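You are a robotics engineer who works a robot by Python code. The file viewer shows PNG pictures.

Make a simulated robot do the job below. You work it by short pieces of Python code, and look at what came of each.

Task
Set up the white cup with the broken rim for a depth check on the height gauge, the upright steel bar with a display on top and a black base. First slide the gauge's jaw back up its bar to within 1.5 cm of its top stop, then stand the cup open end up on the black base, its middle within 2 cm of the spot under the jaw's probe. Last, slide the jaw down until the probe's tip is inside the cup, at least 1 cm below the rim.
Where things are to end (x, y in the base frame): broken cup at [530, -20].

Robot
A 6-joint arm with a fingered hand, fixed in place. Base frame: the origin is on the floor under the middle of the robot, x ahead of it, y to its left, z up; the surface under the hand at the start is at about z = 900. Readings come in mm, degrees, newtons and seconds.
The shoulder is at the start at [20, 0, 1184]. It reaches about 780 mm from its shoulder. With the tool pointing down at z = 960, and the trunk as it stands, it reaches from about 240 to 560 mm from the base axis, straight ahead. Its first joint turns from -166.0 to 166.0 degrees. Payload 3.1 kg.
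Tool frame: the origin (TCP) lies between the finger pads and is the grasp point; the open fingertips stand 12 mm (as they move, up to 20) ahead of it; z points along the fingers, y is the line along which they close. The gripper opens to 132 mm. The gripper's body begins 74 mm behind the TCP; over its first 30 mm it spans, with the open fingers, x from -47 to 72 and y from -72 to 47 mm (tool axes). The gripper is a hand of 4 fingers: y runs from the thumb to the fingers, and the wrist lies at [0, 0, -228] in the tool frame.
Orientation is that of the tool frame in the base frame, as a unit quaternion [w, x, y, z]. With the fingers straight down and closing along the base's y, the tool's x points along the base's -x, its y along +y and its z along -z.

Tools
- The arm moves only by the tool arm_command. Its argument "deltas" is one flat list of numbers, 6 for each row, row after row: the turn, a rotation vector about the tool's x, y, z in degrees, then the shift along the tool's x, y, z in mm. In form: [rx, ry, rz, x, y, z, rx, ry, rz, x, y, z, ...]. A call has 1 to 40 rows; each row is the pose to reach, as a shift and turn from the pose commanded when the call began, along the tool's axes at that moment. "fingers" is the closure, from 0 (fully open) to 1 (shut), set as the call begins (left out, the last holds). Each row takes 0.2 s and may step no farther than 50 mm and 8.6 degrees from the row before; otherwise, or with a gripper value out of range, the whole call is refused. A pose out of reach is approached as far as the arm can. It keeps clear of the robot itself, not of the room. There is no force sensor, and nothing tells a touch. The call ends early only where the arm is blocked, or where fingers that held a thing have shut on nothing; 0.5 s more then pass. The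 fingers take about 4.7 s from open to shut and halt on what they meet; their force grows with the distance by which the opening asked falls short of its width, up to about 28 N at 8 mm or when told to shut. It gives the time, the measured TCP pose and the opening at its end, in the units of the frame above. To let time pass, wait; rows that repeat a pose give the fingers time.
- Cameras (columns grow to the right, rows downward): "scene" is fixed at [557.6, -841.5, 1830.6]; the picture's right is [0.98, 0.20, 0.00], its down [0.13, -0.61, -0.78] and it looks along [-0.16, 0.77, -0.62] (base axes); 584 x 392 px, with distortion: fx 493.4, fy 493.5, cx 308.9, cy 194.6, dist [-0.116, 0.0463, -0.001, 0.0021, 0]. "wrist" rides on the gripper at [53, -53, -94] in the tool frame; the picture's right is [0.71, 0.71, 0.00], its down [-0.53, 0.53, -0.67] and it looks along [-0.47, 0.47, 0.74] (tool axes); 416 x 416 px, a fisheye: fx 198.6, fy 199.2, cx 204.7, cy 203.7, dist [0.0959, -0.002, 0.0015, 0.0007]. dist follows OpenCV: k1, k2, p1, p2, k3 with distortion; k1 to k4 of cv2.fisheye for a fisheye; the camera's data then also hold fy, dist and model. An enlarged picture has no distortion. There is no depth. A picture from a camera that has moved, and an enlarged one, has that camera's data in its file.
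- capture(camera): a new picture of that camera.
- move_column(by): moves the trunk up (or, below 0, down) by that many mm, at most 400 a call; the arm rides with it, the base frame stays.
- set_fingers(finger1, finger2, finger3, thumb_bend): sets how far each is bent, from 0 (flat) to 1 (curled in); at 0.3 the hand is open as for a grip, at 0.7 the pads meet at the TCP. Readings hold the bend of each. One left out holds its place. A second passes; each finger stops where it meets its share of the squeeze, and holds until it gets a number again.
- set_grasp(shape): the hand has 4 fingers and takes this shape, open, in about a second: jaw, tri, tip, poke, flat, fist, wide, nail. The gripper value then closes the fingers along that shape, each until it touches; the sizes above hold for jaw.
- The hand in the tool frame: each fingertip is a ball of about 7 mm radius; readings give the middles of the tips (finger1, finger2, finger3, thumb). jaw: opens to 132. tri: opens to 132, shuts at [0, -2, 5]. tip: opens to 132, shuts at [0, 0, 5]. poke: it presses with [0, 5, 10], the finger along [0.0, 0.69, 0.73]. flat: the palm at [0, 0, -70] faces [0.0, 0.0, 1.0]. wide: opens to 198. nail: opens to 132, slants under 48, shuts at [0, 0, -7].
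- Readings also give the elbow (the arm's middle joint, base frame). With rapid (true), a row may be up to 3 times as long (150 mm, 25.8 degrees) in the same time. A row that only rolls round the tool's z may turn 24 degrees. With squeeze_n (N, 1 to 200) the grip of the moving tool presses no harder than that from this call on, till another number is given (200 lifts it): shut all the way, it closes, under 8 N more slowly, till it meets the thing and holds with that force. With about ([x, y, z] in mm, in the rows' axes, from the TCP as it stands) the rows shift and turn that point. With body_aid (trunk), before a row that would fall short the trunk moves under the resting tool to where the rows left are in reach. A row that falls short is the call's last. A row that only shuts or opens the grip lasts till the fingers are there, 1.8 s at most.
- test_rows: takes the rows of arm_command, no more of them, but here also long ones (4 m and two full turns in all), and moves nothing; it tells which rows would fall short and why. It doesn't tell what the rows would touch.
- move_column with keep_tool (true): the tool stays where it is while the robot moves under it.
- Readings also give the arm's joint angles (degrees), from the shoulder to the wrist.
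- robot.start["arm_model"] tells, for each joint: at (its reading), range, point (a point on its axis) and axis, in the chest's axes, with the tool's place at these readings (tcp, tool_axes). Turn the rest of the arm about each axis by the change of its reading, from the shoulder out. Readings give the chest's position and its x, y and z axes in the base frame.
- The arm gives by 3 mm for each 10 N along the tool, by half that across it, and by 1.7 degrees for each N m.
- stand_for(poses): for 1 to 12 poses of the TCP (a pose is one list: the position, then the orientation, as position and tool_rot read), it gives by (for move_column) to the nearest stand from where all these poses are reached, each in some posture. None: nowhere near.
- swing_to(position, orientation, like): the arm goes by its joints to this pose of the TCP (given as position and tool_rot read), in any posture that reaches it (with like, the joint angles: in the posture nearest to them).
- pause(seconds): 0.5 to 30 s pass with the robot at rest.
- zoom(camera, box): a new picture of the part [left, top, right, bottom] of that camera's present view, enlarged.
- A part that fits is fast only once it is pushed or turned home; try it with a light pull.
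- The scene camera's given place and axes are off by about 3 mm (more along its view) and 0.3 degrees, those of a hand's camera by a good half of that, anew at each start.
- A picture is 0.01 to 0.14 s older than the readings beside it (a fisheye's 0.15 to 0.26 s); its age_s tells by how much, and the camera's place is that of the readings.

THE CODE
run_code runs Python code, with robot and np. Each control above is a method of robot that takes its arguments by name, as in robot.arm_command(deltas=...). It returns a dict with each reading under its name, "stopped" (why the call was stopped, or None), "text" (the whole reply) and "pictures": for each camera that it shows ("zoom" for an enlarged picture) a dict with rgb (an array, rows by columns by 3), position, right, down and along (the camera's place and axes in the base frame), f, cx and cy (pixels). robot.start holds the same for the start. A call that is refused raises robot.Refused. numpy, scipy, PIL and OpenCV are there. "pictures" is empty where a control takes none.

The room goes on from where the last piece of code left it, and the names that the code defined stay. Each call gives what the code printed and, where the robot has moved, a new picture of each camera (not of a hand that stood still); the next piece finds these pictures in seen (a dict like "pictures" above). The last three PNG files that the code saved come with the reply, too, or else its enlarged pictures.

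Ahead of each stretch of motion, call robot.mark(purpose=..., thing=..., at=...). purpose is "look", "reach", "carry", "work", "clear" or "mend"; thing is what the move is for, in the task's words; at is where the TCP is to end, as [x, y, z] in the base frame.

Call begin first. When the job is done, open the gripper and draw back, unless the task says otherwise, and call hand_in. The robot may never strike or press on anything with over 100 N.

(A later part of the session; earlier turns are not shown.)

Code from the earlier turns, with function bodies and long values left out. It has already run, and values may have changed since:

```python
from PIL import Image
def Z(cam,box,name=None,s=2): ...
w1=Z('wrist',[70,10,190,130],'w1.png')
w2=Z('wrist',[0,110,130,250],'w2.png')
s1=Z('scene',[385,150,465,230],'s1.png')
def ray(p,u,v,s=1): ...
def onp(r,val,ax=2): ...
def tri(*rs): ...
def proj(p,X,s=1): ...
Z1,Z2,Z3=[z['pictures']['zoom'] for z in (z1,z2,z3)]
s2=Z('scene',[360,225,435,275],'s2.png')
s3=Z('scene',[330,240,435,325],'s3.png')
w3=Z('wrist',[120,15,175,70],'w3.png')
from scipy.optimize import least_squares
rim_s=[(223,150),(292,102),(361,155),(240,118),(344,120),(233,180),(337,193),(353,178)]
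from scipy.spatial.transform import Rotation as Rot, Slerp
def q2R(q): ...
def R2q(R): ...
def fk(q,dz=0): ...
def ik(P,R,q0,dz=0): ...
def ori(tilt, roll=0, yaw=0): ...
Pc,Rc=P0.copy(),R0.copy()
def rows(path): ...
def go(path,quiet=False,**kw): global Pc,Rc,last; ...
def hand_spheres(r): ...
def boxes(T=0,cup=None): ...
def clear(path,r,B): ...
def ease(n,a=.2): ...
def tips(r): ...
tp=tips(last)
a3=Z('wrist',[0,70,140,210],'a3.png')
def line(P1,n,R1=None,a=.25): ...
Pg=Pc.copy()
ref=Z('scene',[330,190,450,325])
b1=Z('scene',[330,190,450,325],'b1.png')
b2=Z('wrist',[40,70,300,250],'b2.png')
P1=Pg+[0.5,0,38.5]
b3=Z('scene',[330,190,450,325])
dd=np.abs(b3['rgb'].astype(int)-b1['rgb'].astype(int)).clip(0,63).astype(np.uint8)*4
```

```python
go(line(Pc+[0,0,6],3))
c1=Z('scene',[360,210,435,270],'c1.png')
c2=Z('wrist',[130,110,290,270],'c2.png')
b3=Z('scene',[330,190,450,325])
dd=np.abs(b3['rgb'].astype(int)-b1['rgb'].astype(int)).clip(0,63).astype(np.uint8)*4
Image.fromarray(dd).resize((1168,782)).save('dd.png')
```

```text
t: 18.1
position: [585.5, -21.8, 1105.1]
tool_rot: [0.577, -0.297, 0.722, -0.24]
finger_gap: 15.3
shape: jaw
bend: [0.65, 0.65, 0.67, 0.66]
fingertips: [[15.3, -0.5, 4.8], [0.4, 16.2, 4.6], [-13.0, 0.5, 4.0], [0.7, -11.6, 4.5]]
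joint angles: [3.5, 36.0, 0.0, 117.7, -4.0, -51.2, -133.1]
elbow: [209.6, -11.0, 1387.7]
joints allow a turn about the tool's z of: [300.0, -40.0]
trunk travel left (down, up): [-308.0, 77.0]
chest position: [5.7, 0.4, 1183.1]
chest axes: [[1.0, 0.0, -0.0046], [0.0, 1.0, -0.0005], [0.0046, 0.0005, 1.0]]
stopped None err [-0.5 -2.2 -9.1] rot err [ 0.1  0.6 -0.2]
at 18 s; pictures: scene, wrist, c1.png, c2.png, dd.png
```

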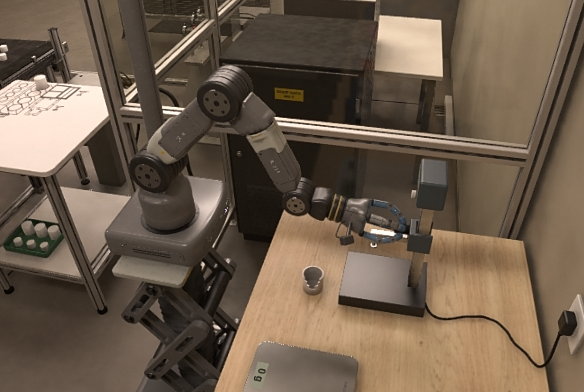

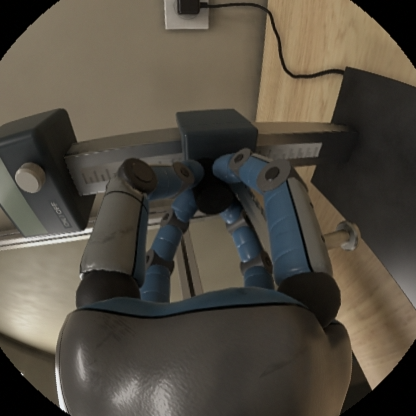

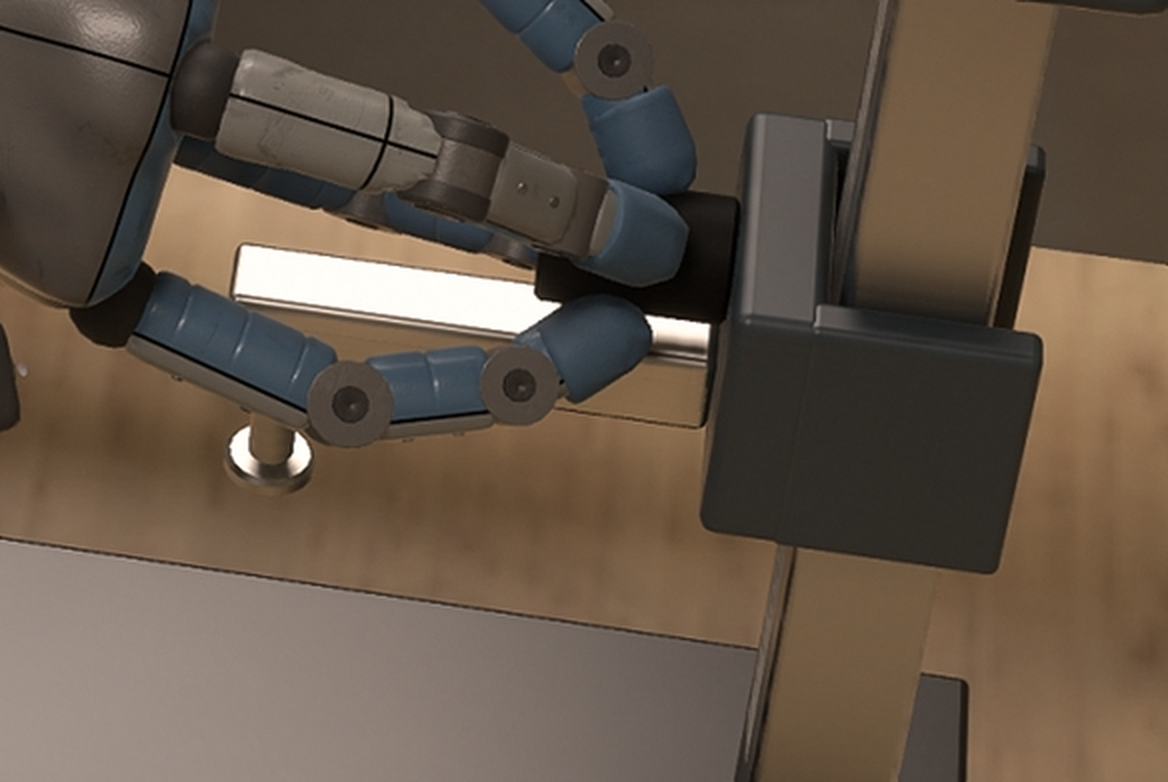

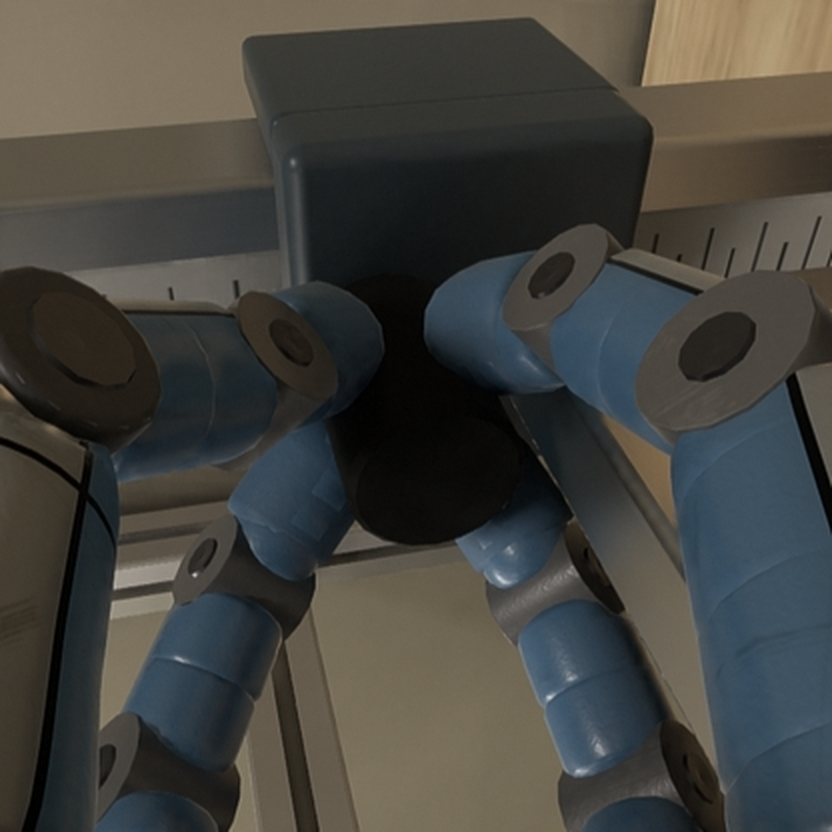

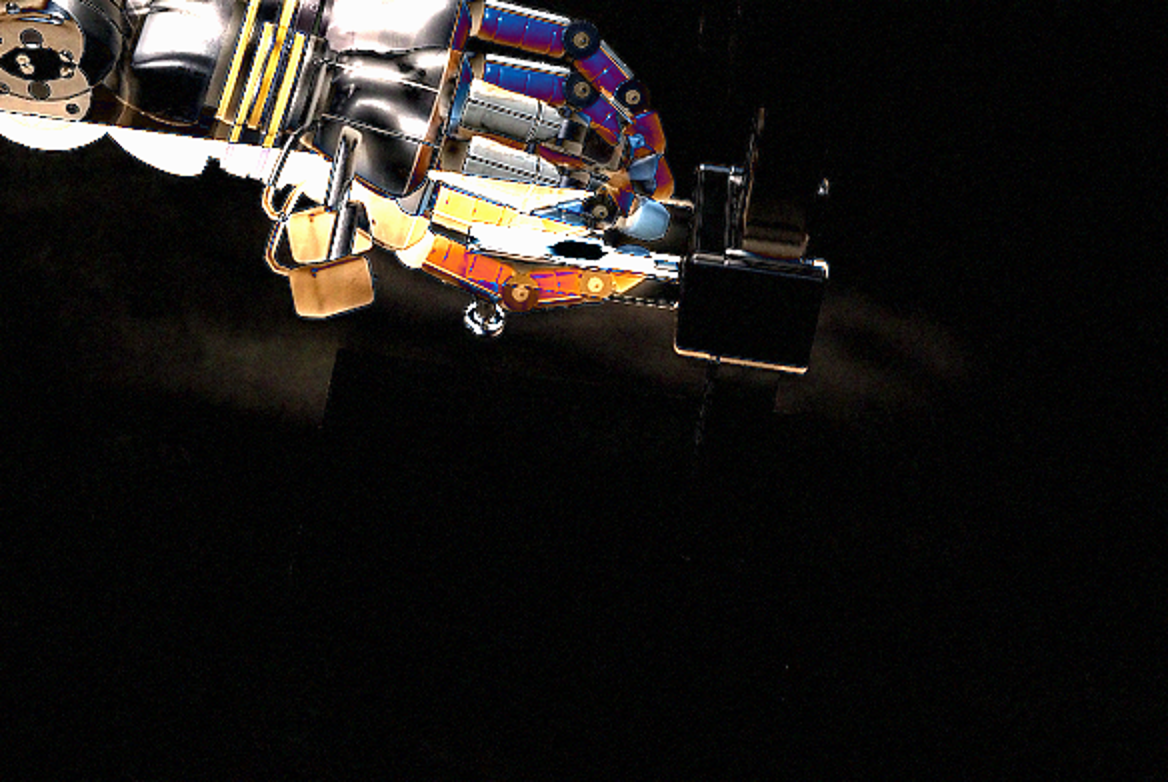

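```python
from scipy.interpolate import CubicSpline, PchipInterpolator
from scipy.spatial.transform import RotationSpline
print('probe',onp(ray(c1,269,455,2),-21,1))
T=41.3
def hand_spheres(r):
    S=[]
    for (dx,dy) in [(1,0),(0,1),(-1,0),(0,-1)]:
        I=lambda v:np.interp(r,[14,33,73],v)
        J=[(36,-77),(I([45,52,59]),I([-35,-37,-41])),(I([30,45,69]),I([-7,-9,-14])),(r,5)]
        for a,b in zip(J[:-1],J[1:]):
            for t in np.linspace(0,1,8):
                rr,z=np.array(a)*(1-t)+np.array(b)*t;S.append((dx*rr,dy*rr,z,7.3))
    for a in np.linspace(0,2*np.pi,48,endpoint=False):
        for rr,z in [(39,-75),(39,-81),(39,-88),(39,-94),(39,-100),(39,-110),(28,-130),(28,-145),(28,-160),(28,-175),(28,-190)]: S.append((rr*np.cos(a),rr*np.sin(a),z,5))
        for rr in (10,20,30): S.append((rr*np.cos(a),rr*np.sin(a),-75,5))
    S+= [(0,0,-228,48),(58,-58,-104,19),(40,-40,-112,9)]
    return np.array(S)
def cupclear(path,r,c):
    S=hand_spheres(r);m=1e9
    for P,R in path:
        W=S[:,:3]@R.T+P-c
        m=min(m,(np.hypot(np.maximum(np.abs(np.hypot(W[:,0],W[:,1])-24)-1.5,0),np.maximum(W[:,2]-50.5,0))-S[:,3]).min())
    return round(m,1)
def spline(wps,n,a=.2):
    Ps=np.array([w[0] for w in wps],float);Rs=Rot.from_matrix([w[1] for w in wps])
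    rv=(Rs[0].inv()*Rs).as_rotvec()
    u=np.r_[0,np.cumsum(np.hypot(np.linalg.norm(np.diff(Ps,axis=0),axis=1),150*np.linalg.norm(np.diff(rv,axis=0),axis=1)))];u/=u[-1]
    fp=PchipInterpolator(u,Ps);fr=PchipInterpolator(u,rv)
    return [(fp(s),(Rs[0]*Rot.from_rotvec(fr(s))).as_matrix()) for s in ease(n,a)]
for phi in (32,35,38):
  for psi in (15,28):
    R=ori(phi,-45,psi)
    for dz in (0,8):
        P=np.array([531,-21.5,970+dz])-5*R[:,2]
        c=clear([(P,R)],35,boxes(T));print(phi,psi,dz,c['arm'],c['probe'],c['base'],ik(P,R,[10,40,0,110,-60,-20,-90])[0])
PHI=36;Rg=ori(PHI,-45,28)
cup=np.array([399.5,-52,902])
Pcup=cup+[0,0,30]-5*Rg[:,2]
off=np.array([-1.2,-1.6,2.0])
Pn=Pc+[0,0,-10.5]
Ppre=Pcup+[-12,-6,52]-off
path=[(Pc+[0,0,-6],Rc),(Pn,Rc),(Pn,Rc)]+spline([(Pn,Rc),(Pn-70*Rc[:,2],Rc),([455,-35,1090],ori(62,-45,10)),(Ppre,Rg)],17)
q=last['joint angles']
for P,R in path:
    q,e=ik(P,R,q);print(P,q,e)
print(ik(Pcup,Rg,q))
d,ms,ma=rows(path);print(ms,ma,clear([(P+off,R) for P,R in path[3:]],35,boxes(T)),cupclear(path,47,cup))
print(robot.test_rows(deltas=d)['text'])
```

```text
probe [ 537.   -21.  1044.3]
32 15 0 4.5 -1.0 9.6 [   7.9   41.9    0.   101.6 -118.3  -13.5  -35.8]
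32 15 8 0.4 -1.0 17.6 [   7.9   40.8    0.   101.7 -122.2  -14.1  -31.7]
32 28 0 3.8 -2.4 9.6 [  11.3   44.1    0.    97.2 -122.2  -23.4  -45.3]
32 28 8 0.0 -2.4 17.6 [  11.3   42.9    0.    97.2 -124.2  -24.   -43.1]
35 15 0 9.0 3.5 8.5 [  8.5  41.7   0.  104.3 -95.6 -13.3 -58.9]
35 15 8 4.4 3.5 16.5 [   8.5   40.4    0.   104.4 -100.3  -13.4  -54.1]
35 28 0 8.4 2.2 8.5 [  12.2   43.9    0.    99.5 -110.2  -23.2  -57.8]
35 28 8 4.0 2.2 16.5 [  12.2   42.7    0.    99.6 -112.6  -23.6  -55.3]
38 15 0 13.4 8.0 7.5 [  9.1  41.6   0.  106.8 -75.3 -15.1 -79.6]
38 15 8 8.5 8.0 15.5 [  9.1  40.4   0.  106.9 -79.4 -14.8 -75.3]
38 28 0 12.6 6.7 7.5 [ 13.1  44.    0.  101.6 -98.8 -24.2 -69.9]
38 28 8 7.8 6.7 15.5 [  13.1   42.7    0.   101.8 -101.1  -24.4  -67.3]
[ 586.   -19.6 1108.2] [   3.4   37.2    0.   116.1   -4.3  -51.3 -133. ] 0.0
[ 586.   -19.6 1103.7] [   3.4   38.     0.   116.    -4.3  -52.  -133.1] 0.0
[ 586.   -19.6 1103.7] [   3.4   38.     0.   116.    -4.3  -52.  -133.1] 0.0
[ 582.4  -19.6 1105.2] [   3.5   37.3    0.   117.    -4.3  -52.3 -133.1] 0.0
[ 571.7  -19.6 1109. ] [   3.6   35.4    0.   119.9   -4.4  -53.3 -133.1] 0.0
[ 554.6  -19.6 1113.8] [   3.8   32.5    0.   124.4   -4.5  -55.  -133.2] 0.0
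[ 533.3  -19.6 1117.4] [   4.1   29.5    0.   129.8   -4.7  -57.3 -133.3] 0.0
[ 513.7  -19.7 1118.1] [   4.4   27.3    0.   134.5   -5.1  -59.7 -133.4] 0.0
[ 495.4  -22.3 1114.1] [   6.6   24.3    0.   138.1   -9.5  -57.9 -132.2] 0.0
[ 478.4  -27.1 1106. ] [  10.6   21.     0.   140.   -18.4  -52.1 -128.9] 0.0
[ 463.1  -32.4 1096. ] [  14.7   18.5    0.   140.4  -29.5  -45.7 -123.8] 0.0
[ 449.8  -36.5 1085.9] [  17.8   17.3    0.   140.3  -39.1  -41.6 -118.9] 0.0
[ 437.4  -40.1 1074.5] [  20.2   16.9    0.   140.   -47.9  -38.8 -114.6] 0.0
[ 425.5  -43.7 1061.3] [  22.3   17.4    0.   139.4  -56.4  -36.5 -110.5] 0.0
[ 414.5  -47.2 1046.4] [  24.    18.5    0.   138.5  -64.2  -34.6 -107. ] 0.0
[ 404.5  -50.5 1029.8] [  25.2   20.4    0.   137.3  -71.1  -32.8 -104.2] 0.0
[ 395.8  -53.7 1012.1] [  25.9   22.7    0.   135.9  -77.1  -31.1 -102.2] 0.0
[390.1 -56.  997.9] [  26.1   24.8    0.   134.6  -81.   -29.8 -100.9] 0.0
[387.  -57.3 989. ] [  26.1   26.3    0.   133.8  -83.2  -28.9 -100.3] 0.0
[386.1 -57.8 986. ] [  26.1   26.7    0.   133.5  -83.9  -28.6 -100.1] 0.0
(array([  24.4,   38.2,    0. ,  130. ,  -68.2,  -30.1, -116.2]), 0.0)
21.5 6.5 {'table': 60.2, 'base': 71.8, 'bar': 29.3, 'disp': 62.0, 'button': 62.8, 'car': 12.8, 'arm': 10.2, 'probe': 18.4} 19.2
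every row is in reach
fingertips at the last pose, as now bent (base frame): [[384.0, -71.0, 977.0], [374.0, -51.0, 976.0], [389.0, -46.0, 989.0], [397.0, -62.0, 989.0]]
at 18 s; pictures: scene, wrist
```

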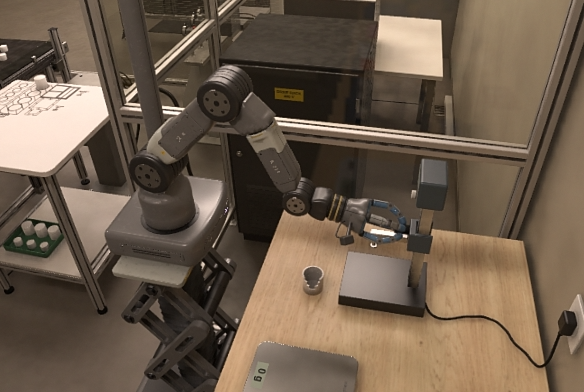

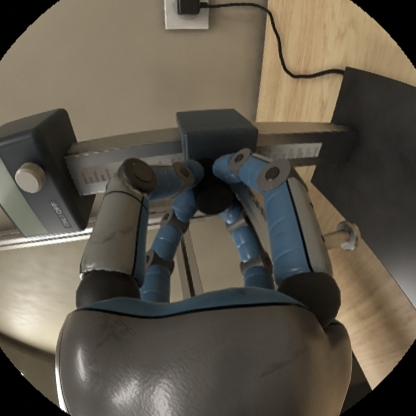

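```python
PHI=37;Rg=ori(PHI,-45,27)
Pcup=cup+[0,0,29]-5*Rg[:,2]
Ppre=Pcup+[-12,-6,52]-off
path=[(Pc+[0,0,-7],Rc),(Pn,Rc),(Pn,Rc)]+spline([(Pn,Rc),(Pn-70*Rc[:,2],Rc),([455,-35,1090],ori(62,-45,10)),(Ppre,Rg)],17)
robot.mark(purpose='reach',thing="white cup with the broken rim",at=Pcup.tolist())
go(path,fingers=0.43)
e0=Z('scene',[360,210,435,270],'e0.png')
e1=Z('wrist',[110,70,310,270],'e1.png')
e2=Z('scene',[270,230,360,305],'e2.png')
```

```text
t: 23.2
position: [384.3, -59.7, 985.7]
tool_rot: [0.315, -0.555, 0.768, -0.05]
finger_gap: 74.8
shape: jaw
bend: [0.47, 0.47, 0.47, 0.47]
fingertips: [[44.4, 0.5, 4.8], [-0.2, 44.3, 5.0], [-43.8, -0.1, 4.8], [0.7, -44.0, 5.0]]
joint angles: [26.9, 26.5, 0.0, 135.3, -79.2, -29.7, -104.5]
elbow: [154.7, -69.9, 1414.7]
joints allow a turn about the tool's z of: [270.0, -70.0]
trunk travel left (down, up): [-308.0, 77.0]
chest position: [1.1, 0.3, 1183.4]
chest axes: [[1.0, 0.0, -0.0009], [0.0, 1.0, -0.0004], [0.0009, 0.0004, 1.0]]
stopped None err [-1.7 -1.9  0.7] rot err [ 0.2 -0.1 -0.3]
at 23 s; pictures: scene, wrist, e0.png, e1.png, e2.png
```

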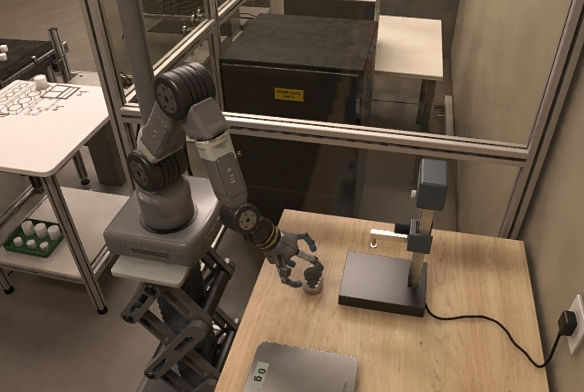

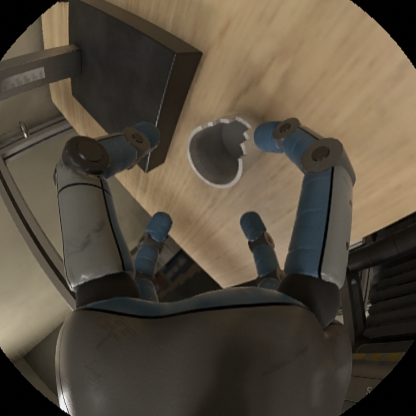

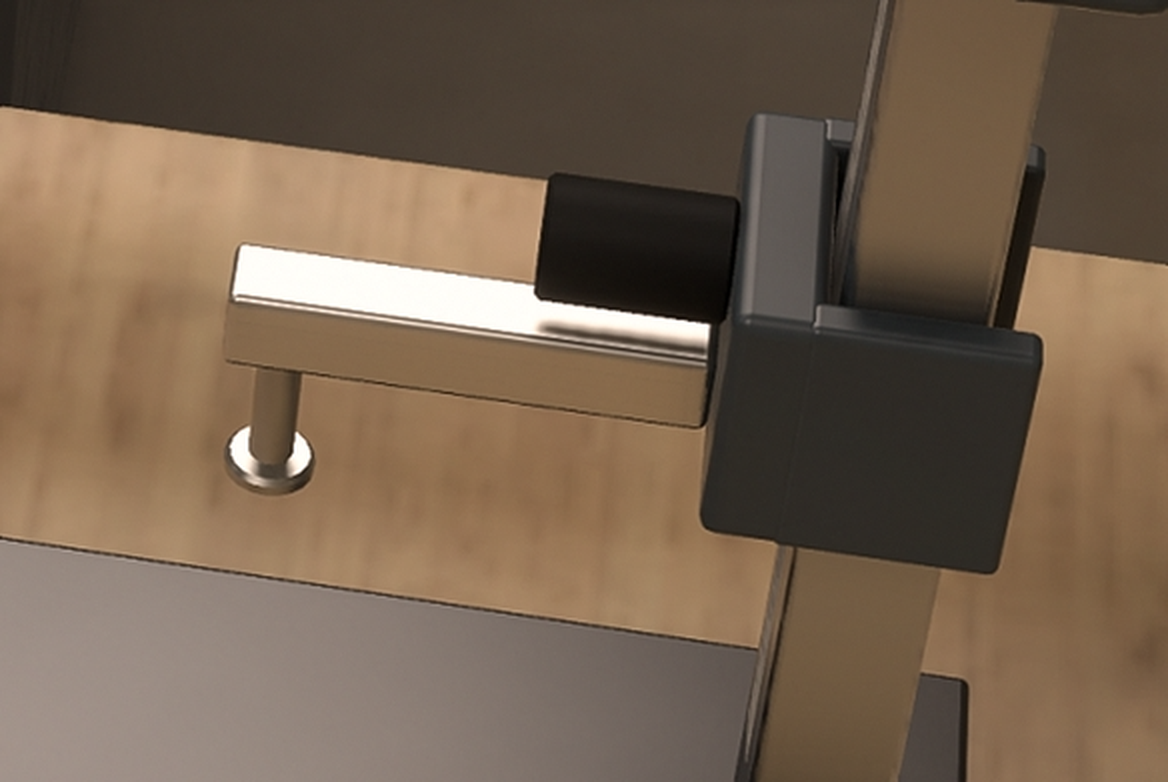

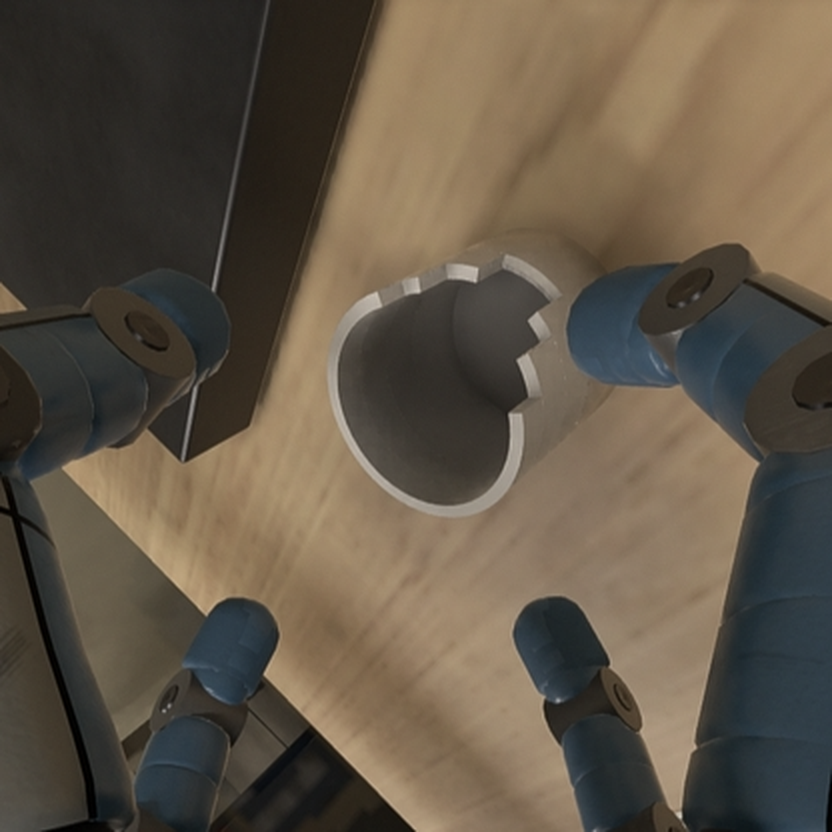

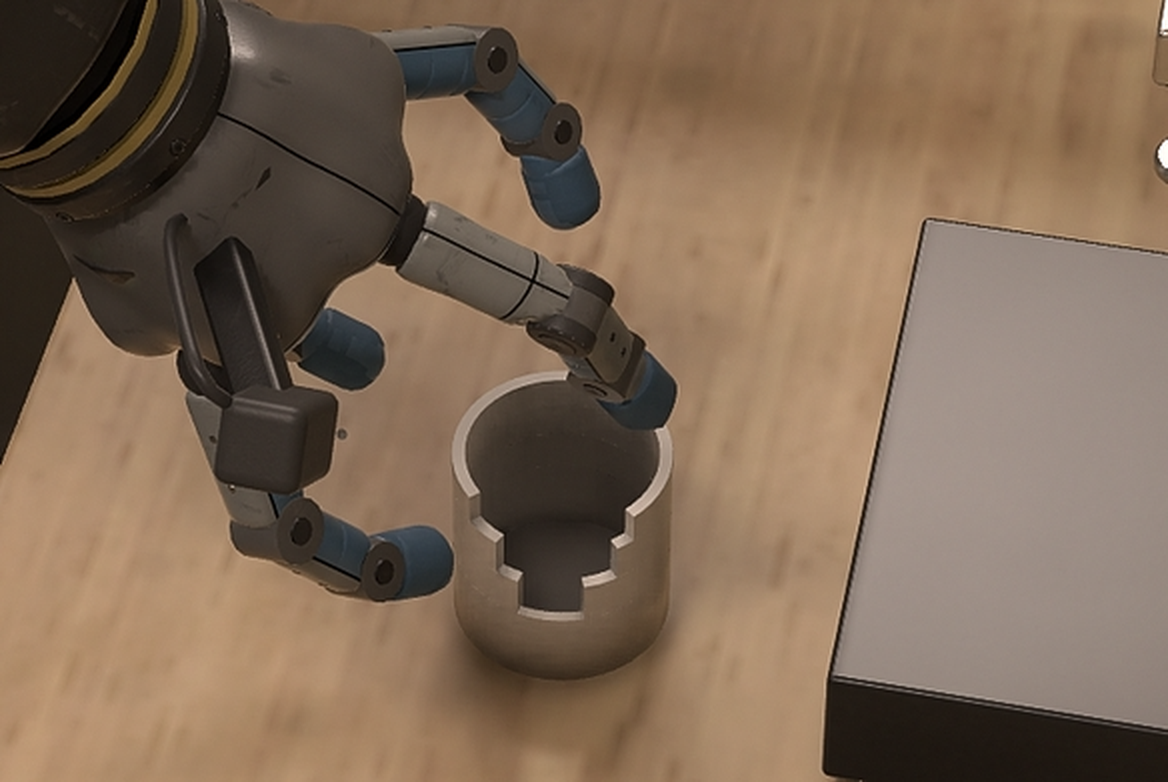

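```python
k=Z('wrist',[110,90,310,290])
A1=dict(a3);A1.update(f=k['f'],cx=k['cx'],cy=k['cy'])
k=Z('scene',[335,205,440,285]);A2=k
tpA=tp.copy();tpE=tips(last)
# observations: (point, picture, uv, scale, wrist pose index or -1 for scene)
obs=[]
def ob(n,p,uv,s,i): obs.append((n,p,np.array(uv,float),s,i))
for n,l in dict(
 rimL=[(Z3,(233,180),1,-1),(e2,(469,497),2,-1),(w3,(379,258),2,0),(e1,(523,415),2,2)],
 rimR=[(Z3,(337,193),1,-1),(e2,(636,517),2,-1),(w3,(291,465),2,0),(e1,(375,292),2,2)],
 notchL=[(e2,(519,614),2,-1),(e1,(560,294),2,2)],
 notchR=[(e2,(583,618),2,-1),(e1,(506,254),2,2)],
 bnl=[(e2,(833,678),2,-1),(w3,(75,571),2,0)],
 bnlb=[(e2,(824,774),2,-1),(w3,(137,573),2,0)],
 bfl=[(e2,(925,219),2,-1),(w1,(660,688),2,0),(e1,(183,462),2,2)],
 bflb=[(w1,(669,676),2,0),(e1,(251,426),2,2)],
 knob=[(A1,(418,266),2,1),(s2,(506,256),2,-1)],
 atf=[(A1,(568,408),2,1),(s2,(153,264),2,-1)],
 atn=[(A1,(578,344),2,1),(s2,(143,328),2,-1)],
 colb=[(A1,(779,106),2,1),(s3,(809,428),2,-1)],
 button=[(s1,(449,434),2,-1),(w2,(262,452),2,0),(a3,(415,492),2,1)],
 corner=[(Z1,(44,141),1,-1),(robot.start['pictures']['wrist'],(279,87),1,0)]).items():
    for p,uv,s,i in l: ob(n,p,uv,s,i)
names=sorted({o[0] for o in obs})
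X0=np.array([tri(*[ray(o[1],*o[2],o[3]) for o in obs if o[0]==n])[0] for n in names])
fix=[(tpE[0],e2,(420,560),-1,2),(tpE[1],e2,(352,355),-1,2),(tpE[2],e2,(566,196),-1,2),(tpE[3],e2,(644,396),-1,2),
     (tpE[1],e1,(551,633),2,2),(tpE[2],e1,(241,635),2,2),(tpE[0],e1,(626,326),2,2),(tpE[3],e1,(171,329),2,2),
     (tpA[0],A2,(342,411),-1,1),(tpA[2],A2,(424,129),-1,1),(tpA[3],A2,(399,268),-1,1),
     (tpA[1],A1,(521,516),1,1),(tpA[2],A1,(273,516),1,1),(tpA[0],A1,(566,278),1,1),(tpA[3],A1,(233,282),1,1)]
def corr(p,x,wrist,dp=0):
    q=dict(p);M=np.array([p['right'],p['down'],p['along']]).T
    c=x[6:12] if wrist else x[:6]
    q['position']=p['position']+M@c[:3]+dp
    M2=M@Rot.from_rotvec(c[3:],degrees=True).as_matrix();q['right'],q['down'],q['along']=M2.T
    return q
def res(x):
    dp=x[12:21].reshape(3,3);X=x[21:].reshape(-1,3);r=[]
    for n,p,uv,s,i in obs:
        o,d=ray(corr(p,x,i>=0,dp[i] if i>=0 else 0),*uv,s);r+=list(np.cross(X[names.index(n)]-o,d)/(2 if n=='corner' else .5))
    for P,p,uv,i,j in fix:
        o,d=ray(corr(p,x,i>=0,dp[i] if i>=0 else 0),*uv,2);r+=list(np.cross(P+dp[j]-o,d)/.9)
    return np.r_[r,x[:21]/np.array([3,3,5,.3,.3,.3,2,2,3,.2,.2,.2]+[1]*9)]
sol=least_squares(res,np.r_[np.zeros(21),X0.ravel()]);XC=sol.x
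print(np.round(XC[:21],2).tolist(),np.abs(sol.fun).max())
for n,X in zip(names,XC[21:].reshape(-1,3)): print(n,X)
SC=lambda p:corr(p,XC,False);WC=lambda p:corr(p,XC,True)
zr=XC[21:].reshape(-1,3)[[names.index('rimL'),names.index('rimR')],2].mean()
def circ(p,pts,z,s):
    P=np.array([onp(ray(p,*uv,s),z)[:2] for uv in pts])
    r=least_squares(lambda c:np.linalg.norm(P-c[:2],axis=1)-c[2],[*P.mean(0),25]);return r.x,np.abs(r.fun).max().round(1)
print(circ(SC(Z3),rim_s,zr,1),circ(WC(e1),[(375,292),(523,415),(329,380),(452,518),(365,467),(510,485),(340,325)],zr,2))
cc=circ(SC(Z3),rim_s,zr,1)[0]
for z in (896,899,902,905): print(z,np.linalg.norm(onp(ray(SC(e2),560,680,2),z)[:2]-cc[:2]))
print('probe',onp(ray(SC(e0),269,457,2),-21,1))
```

```text
[-0.6, 0.7, 6.61, 0.03, -0.01, 0.08, -1.96, 1.19, 6.27, 0.1, 0.11, -0.0, -0.66, -0.36, -0.87, 0.62, 0.11, 0.25, 0.14, 0.1, 0.85] 2.0900395804697323
atf [ 526.   -13.4 1045.5]
atn [ 526.   -27.5 1046. ]
bfl [471.2  53.7 939.6]
bflb [471.5  54.  906.5]
bnl [471.2 -93.3 940.3]
bnlb [470.8 -93.6 907.6]
button [ 600.2  -38.7 1214.9]
colb [626.1 -37.3 941.6]
corner [260.5 229.3 898.6]
knob [ 576.6  -20.7 1063.4]
notchL [396.6 -75.  923.8]
notchR [411.1 -73.6 924.1]
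rimL [383.3 -67.5 952.1]
rimR [421.5 -65.6 951.9]
(array([401.5, -50. ,  25.5]), np.float64(0.3)) (array([401.1, -50.9,  24.9]), np.float64(0.4))
896 19.79870062717902
899 22.321700042783252
902 24.84478451299833
905 27.3679305139547
probe [ 535.1  -21.  1044. ]
at 23 s; pictures: 059_zoom.png, 060_zoom.png
```

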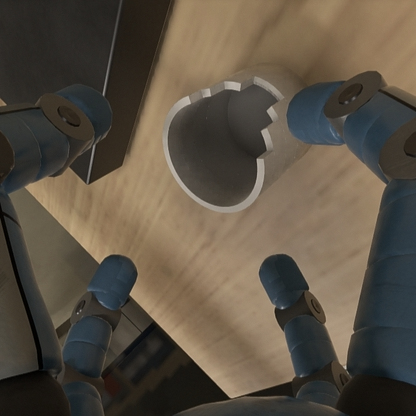

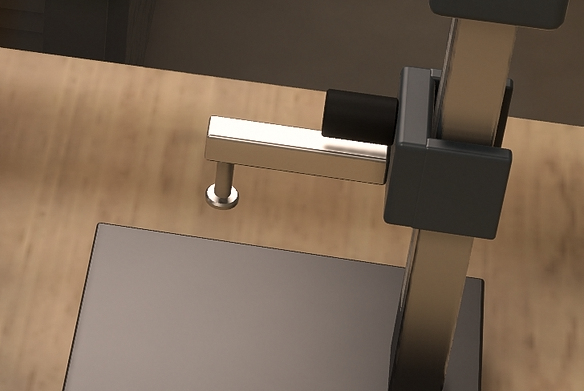

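```python
cup=np.array([401.1,-50.4,901.5]);off=np.array([-1.6,-1.8,1.4])
Pcup=cup+[0,0,28.3]-5*Rg[:,2]
path=spline([(Pc,Rc),(Pcup-off+[-2,-1,18],Rc),(Pcup-off,Rc)],7,.3)
pp=[(P+off,R) for P,R in path]
print(cupclear(pp,44,cup),clear(pp,44,boxes(T)))
robot.mark(purpose='reach',thing="white cup with the broken rim",at=Pcup.tolist())
go(path);print(tips(last))
f1=Z('wrist',[110,90,310,290],'f1.png')
f2=Z('scene',[275,245,350,305],'f2.png')
```

```text
6.9 {'table': 1.8, 'base': 26.4, 'bar': 184.5, 'disp': 254.5, 'button': 251.0, 'car': 187.1, 'arm': 121.8, 'probe': 109.8}
t: 24.9
position: [399.2, -50.5, 932.9]
tool_rot: [0.315, -0.555, 0.768, -0.05]
finger_gap: 74.8
shape: jaw
bend: [0.47, 0.47, 0.47, 0.47]
fingertips: [[44.4, 0.5, 4.8], [-0.2, 44.3, 5.0], [-43.8, -0.1, 4.8], [0.7, -44.0, 5.0]]
joint angles: [23.9, 39.0, 0.0, 131.2, -62.5, -31.8, -120.6]
elbow: [201.4, -80.0, 1373.7]
joints allow a turn about the tool's z of: [290.0, -50.0]
trunk travel left (down, up): [-308.0, 77.0]
chest position: [1.3, 0.2, 1183.4]
chest axes: [[1.0, 0.0, -0.0011], [0.0, 1.0, -0.0004], [0.0011, 0.0004, 1.0]]
stopped None err [-0.8 -0.5  0.5] rot err [ 0.2 -0.1 -0.3]
[[393.2 -88.3 909.8]
 [365.5 -32.2 910.1]
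 [410.  -10.5 947.9]
 [437.9 -66.4 947.4]]
at 25 s; pictures: scene, wrist, f1.png, f2.png
```

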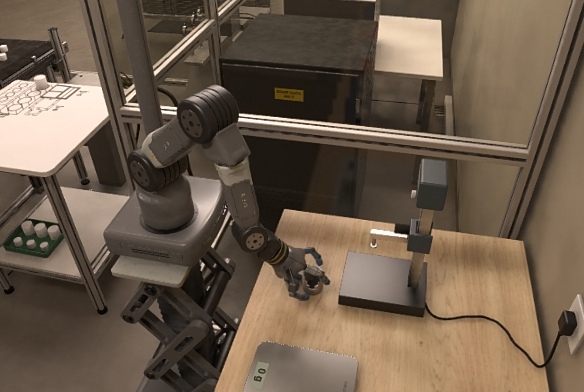

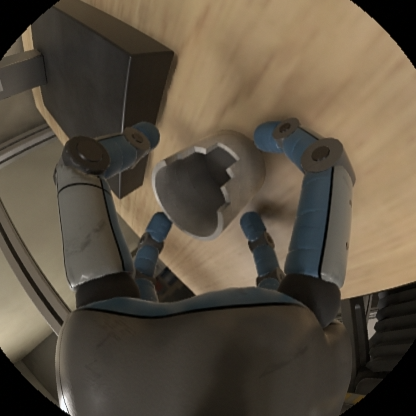

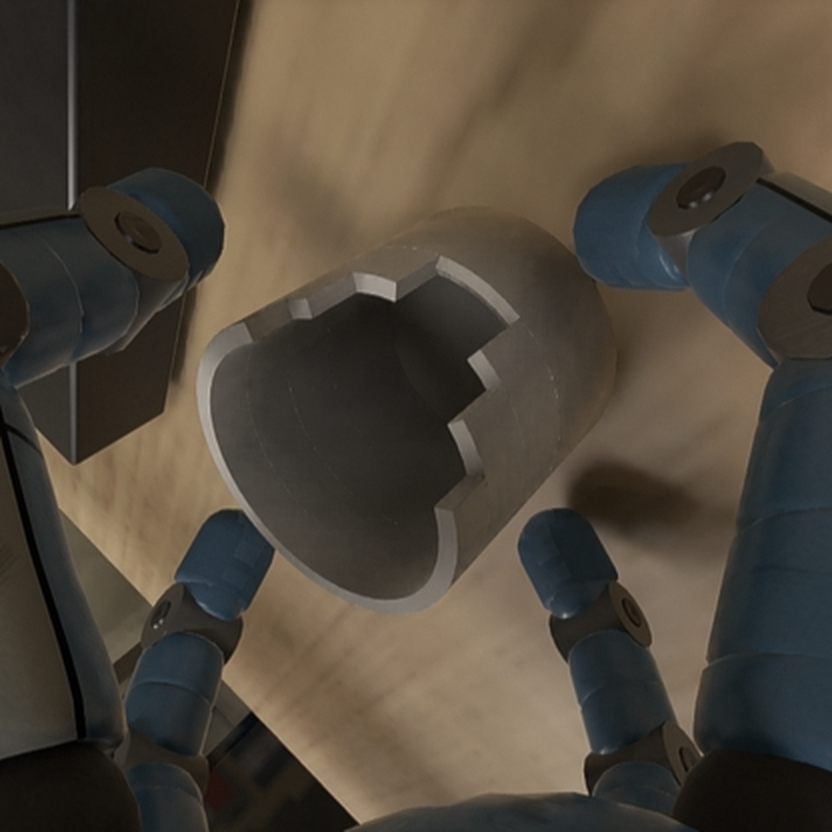

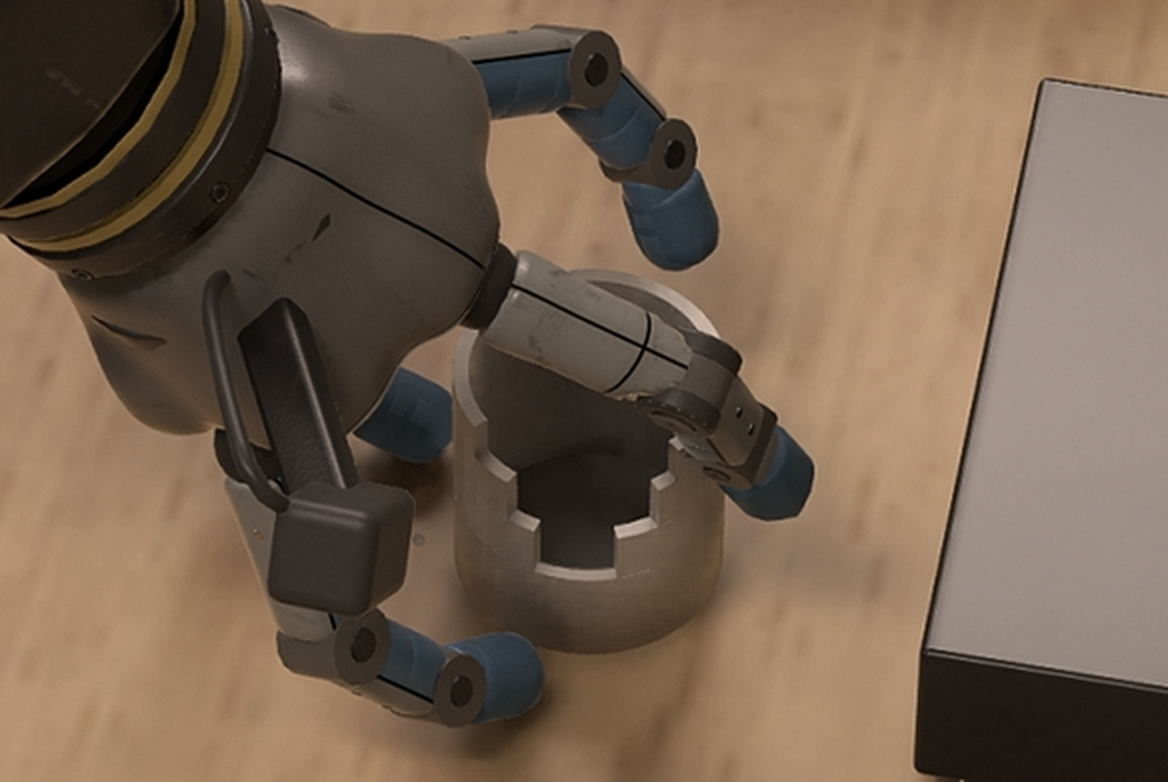

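```python
go([(Pc,Rc)],fingers=1.0,squeeze_n=9);print(tips(last))
f3=Z('wrist',[110,90,310,290],'f1.png')
f4=Z('scene',[275,245,350,305],'f2.png')
```

```text
t: 26.5
position: [398.9, -50.5, 933.4]
tool_rot: [0.315, -0.555, 0.768, -0.05]
finger_gap: 52.1
shape: jaw
bend: [0.55, 0.54, 0.55, 0.54]
fingertips: [[32.0, -0.2, 4.6], [0.0, 32.9, 5.0], [-32.2, 0.1, 5.8], [0.2, -30.8, 4.6]]
joint angles: [23.9, 38.9, 0.0, 131.2, -62.6, -31.7, -120.5]
elbow: [201.4, -80.0, 1373.7]
joints allow a turn about the tool's z of: [290.0, -50.0]
trunk travel left (down, up): [-308.0, 77.0]
chest position: [1.1, 0.2, 1183.5]
chest axes: [[1.0, 0.0, -0.0009], [0.0, 1.0, -0.0004], [0.0009, 0.0004, 1.0]]
stopped None err [-1.1 -0.5  1. ] rot err [ 0.2 -0.1 -0.3]
[[395.6 -77.6 916.1]
 [374.6 -36.7 915.4]
 [407.9 -20.4 942.5]
 [426.6 -61.1 942.8]]
at 27 s; pictures: scene, wrist, f1.png, f2.png
```

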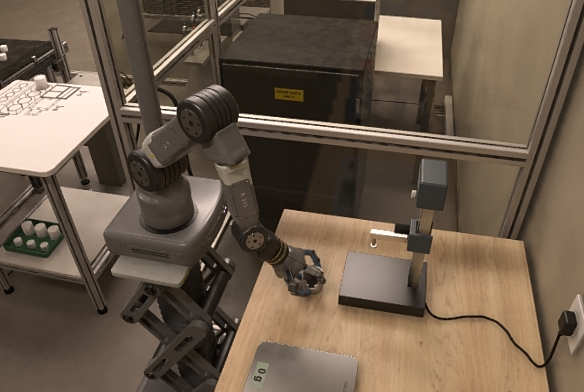

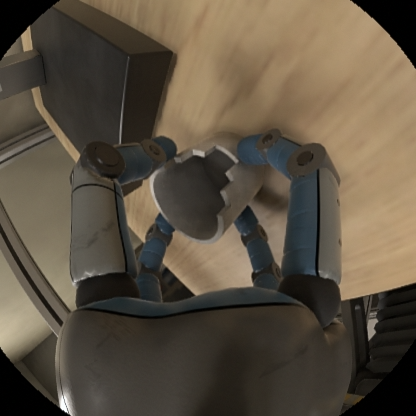

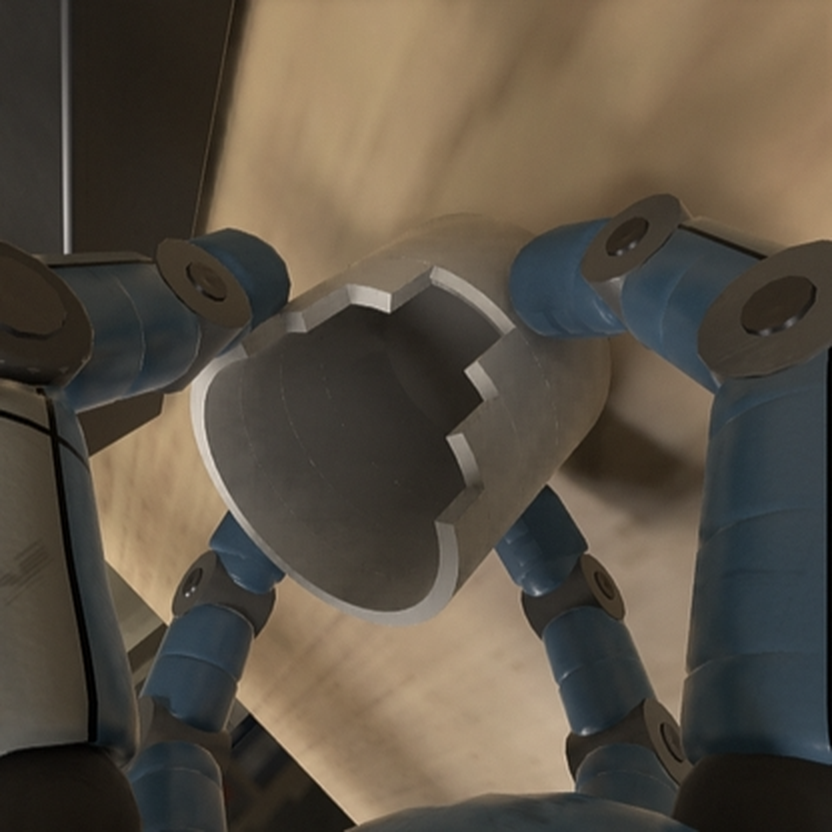

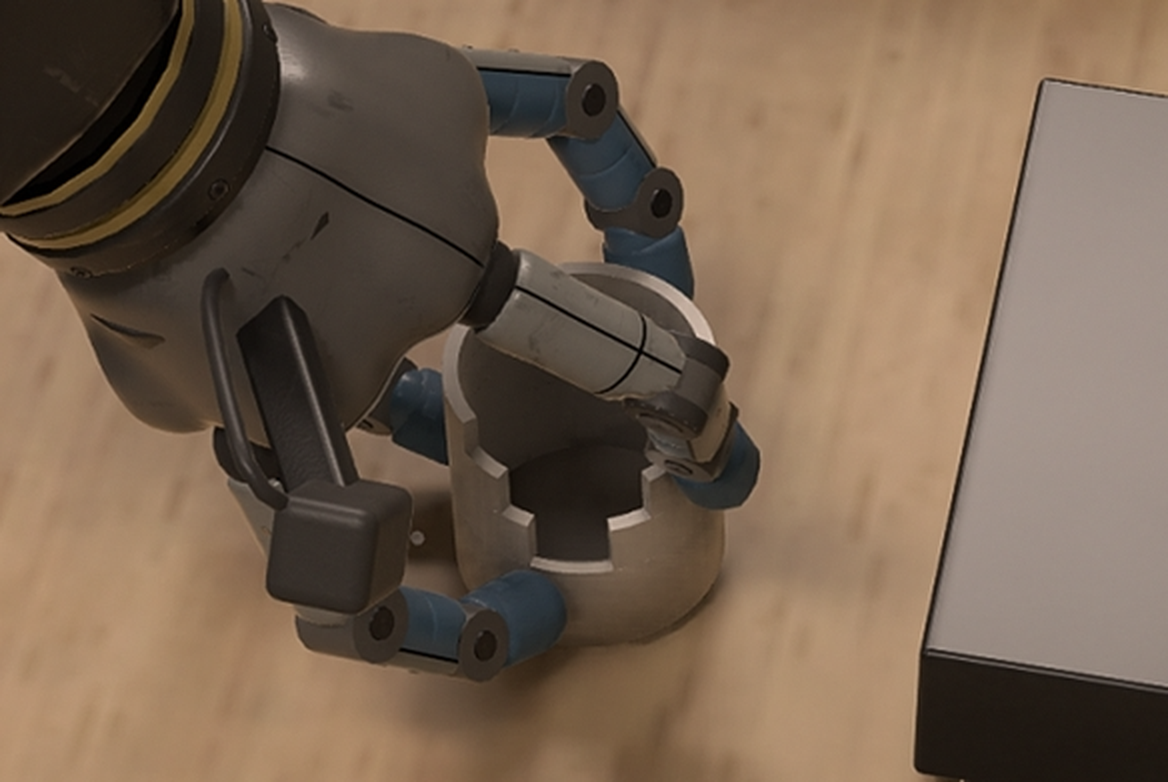

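```python
Pgc=Pc.copy();Pgm=np.array(last['position'])
Rp=ori(39,-45,25)
robot.mark(purpose='carry',thing="white cup with the broken rim",at=[529,-22,972])
path=spline([(Pc,Rc),(Pc+[2,0,30],Rc),(Pc+[28,5,51],ori(38,-45,26)),(Pc+[95,16,50],Rp)],12)
go(path);print(tips(last))
g1=Z('wrist',[110,90,310,290],'f1.png')
g2=Z('scene',[305,215,405,295],'f2.png')
```

```text
t: 29.3
position: [494.8, -34.8, 982.2]
tool_rot: [0.329, -0.539, 0.773, -0.058]
finger_gap: 52.2
shape: jaw
bend: [0.55, 0.54, 0.55, 0.54]
fingertips: [[32.0, -0.2, 4.6], [0.0, 32.9, 5.0], [-32.2, 0.1, 5.8], [0.2, -30.8, 4.6]]
joint angles: [15.7, 37.6, 0.0, 113.2, -84.3, -24.4, -84.8]
elbow: [204.9, -54.5, 1382.9]
joints allow a turn about the tool's z of: [250.0, -90.0]
trunk travel left (down, up): [-308.0, 77.0]
chest position: [1.5, 0.3, 1183.4]
chest axes: [[1.0, 0.0, -0.0013], [0.0, 1.0, -0.0004], [0.0013, 0.0004, 1.0]]
stopped None err [-0.2 -0.8 -0.2] rot err [ 0.1 -0.  -0.2]
[[491.1 -61.6 964.4]
 [471.5 -19.9 963.7]
 [504.5  -5.2 992. ]
 [521.9 -46.4 992.2]]
at 29 s; pictures: scene, wrist, f1.png, f2.png
```

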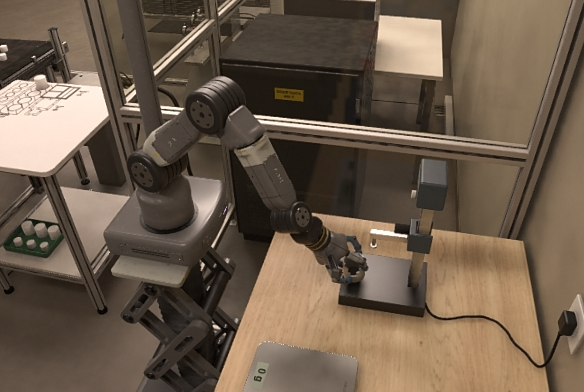

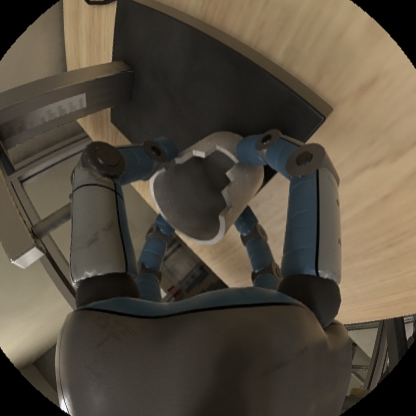

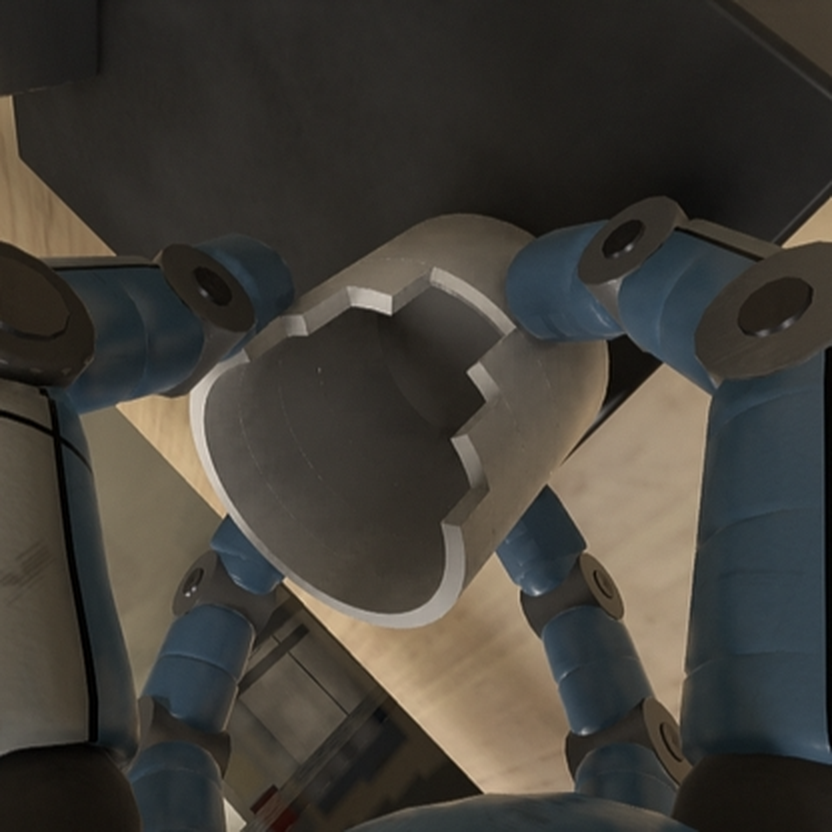

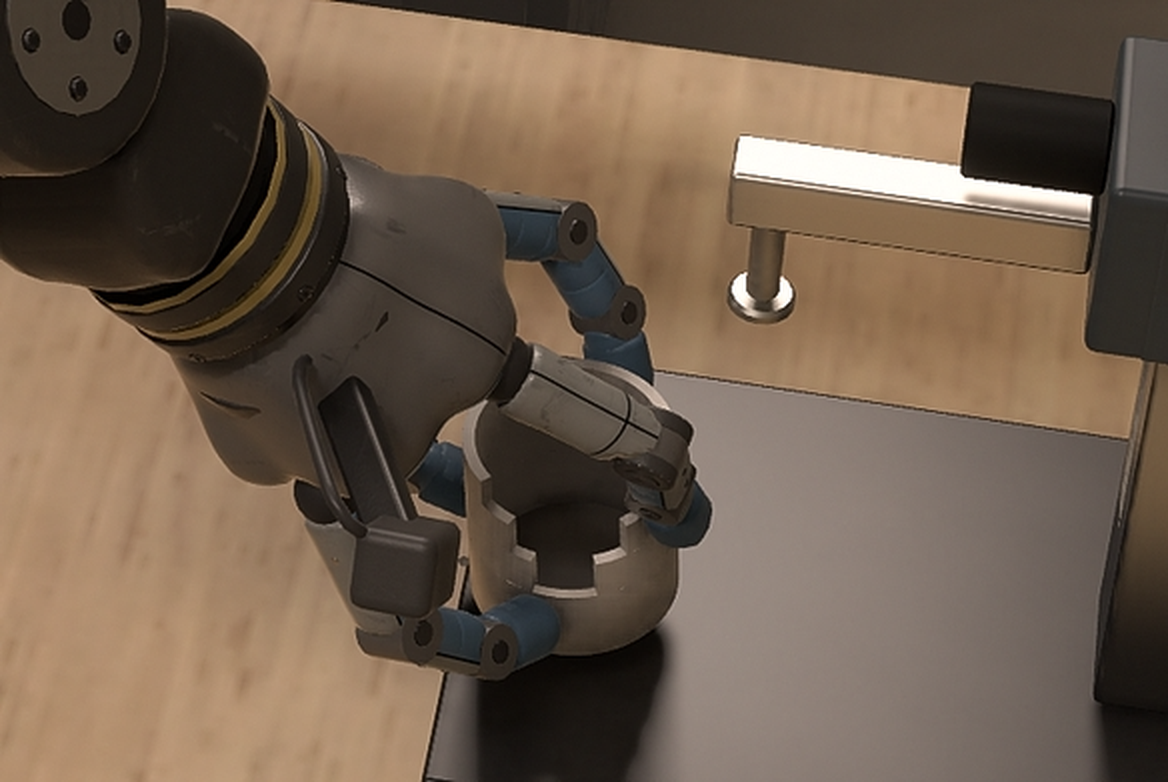

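```python
XB=dict(zip(names,XC[21:].reshape(-1,3)))
def cuppose(o,c0):
    def f(x):
        R=Rot.from_rotvec(x[3:],degrees=True).as_matrix()
        return np.concatenate([np.cross(x[:3]+R@(XB[n]-cup)-r[0],r[1]) for n,r in o])
    s=least_squares(f,np.r_[c0,0,0,0]);return s.x,np.abs(s.fun).max().round(1)
def O(w,ws,s,ss): return [(n,ray(WC(w),*uv,2)) for n,uv in ws.items()]+[(n,ray(SC(s),*uv,2)) for n,uv in ss.items()]
pa=cuppose(O(f1,dict(rimR=(244,322),rimL=(453,510),notchL=(520,318),notchR=(440,255)),f2,dict(rimL=(474,428),notchL=(534,572),notchR=(617,579))),cup)
pb=cuppose(O(g1,dict(rimR=(243,346),rimL=(461,527),notchL=(516,327),notchR=(433,266)),g2,dict(rimL=(480,480),notchL=(532,592),notchR=(594,595))),cup+[95,16,50])
print(pa,pb)
def probeclear(path,r,T):
    S=hand_spheres(r);m=1e9
    for P,R in path:
        W=S[:,:3]@R.T+P-[535,-20.7,1000+T];h=np.hypot(W[:,0],W[:,1])
        for rad,z0,z1 in ((7.7,0,4),(4,0,32)):
            m=min(m,(np.hypot(np.maximum(h-rad,0),np.maximum(np.maximum(W[:,2]-z1,z0-W[:,2]),0))-S[:,3]).min())
    return round(m,1)
for phi in (39,40,41):
    R=ori(phi,-45,24)
    for dz in (0,6):
        P=np.array([532,-20.7,968+dz])-5*R[:,2]
        print(phi,dz,clear([(P,R)],33,boxes(T))['arm'],probeclear([(P,R)],33,T),probeclear([(P,R)],44,T),clear([(P,R)],42,boxes(T))['base'])
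```

```text
(array([399.4, -49.6, 900.2,  -0.2,   1.2,   2. ]), np.float64(0.4)) (array([497.2, -33.1, 949.1,  -0. ,  -4.3,  -1.6]), np.float64(0.6))
39 0 14.8 12.8 12.8 2.0
39 6 11.1 13.8 13.8 8.0
40 0 16.2 13.9 13.9 1.6
40 6 12.4 15.3 15.3 7.6
41 0 17.7 15.1 15.1 1.2
41 6 13.8 16.8 16.8 7.2
at 29 s; pictures: none, as the robot has not moved
```

```python
Pm,Rm=np.array(last['position']),q2R(last['tool_rot'])
cb=Rm.T@(np.array([498.4,-33.7,950.3])-Pm)
Rp=Rot.from_euler('y',3,degrees=True).as_matrix()@Rc
Pp=np.array([532,-20.7,940.3])-Rp@cb
off=np.array([-.7,-.8,0])
path=spline([(Pc,Rc),(Pp-off+[-4,-1.5,5],Rp),(Pp-off,Rp)],8,.4)
pp=[(P+off,R) for P,R in path]
print(Pp,clear(pp,33,boxes(T)),probeclear(pp,33,T))
robot.mark(purpose='carry',thing="white cup with the broken rim",at=Pp.tolist())
go(path);print(tips(last))
g3=Z('wrist',[110,90,310,290],'f1.png')
g4=Z('scene',[315,215,415,295],'f2.png')
```

```text
[530.1 -21.8 972.3] {'table': 44.7, 'base': 6.7, 'bar': 57.7, 'disp': 154.6, 'button': 151.1, 'car': 64.4, 'arm': 9.6, 'probe': 2.6} 8.9
t: 31.1
position: [529.2, -20.9, 972.8]
tool_rot: [0.31, -0.541, 0.78, -0.044]
finger_gap: 51.7
shape: jaw
bend: [0.55, 0.54, 0.55, 0.54]
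fingertips: [[32.0, -0.2, 4.6], [0.0, 32.9, 5.0], [-32.2, 0.1, 5.8], [0.2, -30.8, 4.6]]
joint angles: [12.1, 43.3, 0.0, 101.9, -101.5, -22.2, -63.2]
elbow: [227.8, -40.9, 1359.7]
joints allow a turn about the tool's z of: [230.0, -110.0]
trunk travel left (down, up): [-308.0, 77.0]
chest position: [1.6, 0.4, 1183.4]
chest axes: [[1.0, 0.0, -0.0014], [0.0, 1.0, -0.0005], [0.0014, 0.0005, 1.0]]
stopped None err [-1.6  0.1  0.5] rot err [ 0.1 -0.2 -0.1]
[[524.7 -47.7 955.2]
 [505.   -6.1 955.5]
 [539.3   8.8 982.1]
 [556.8 -32.5 981.5]]
at 31 s; pictures: scene, wrist, f1.png, f2.png
```

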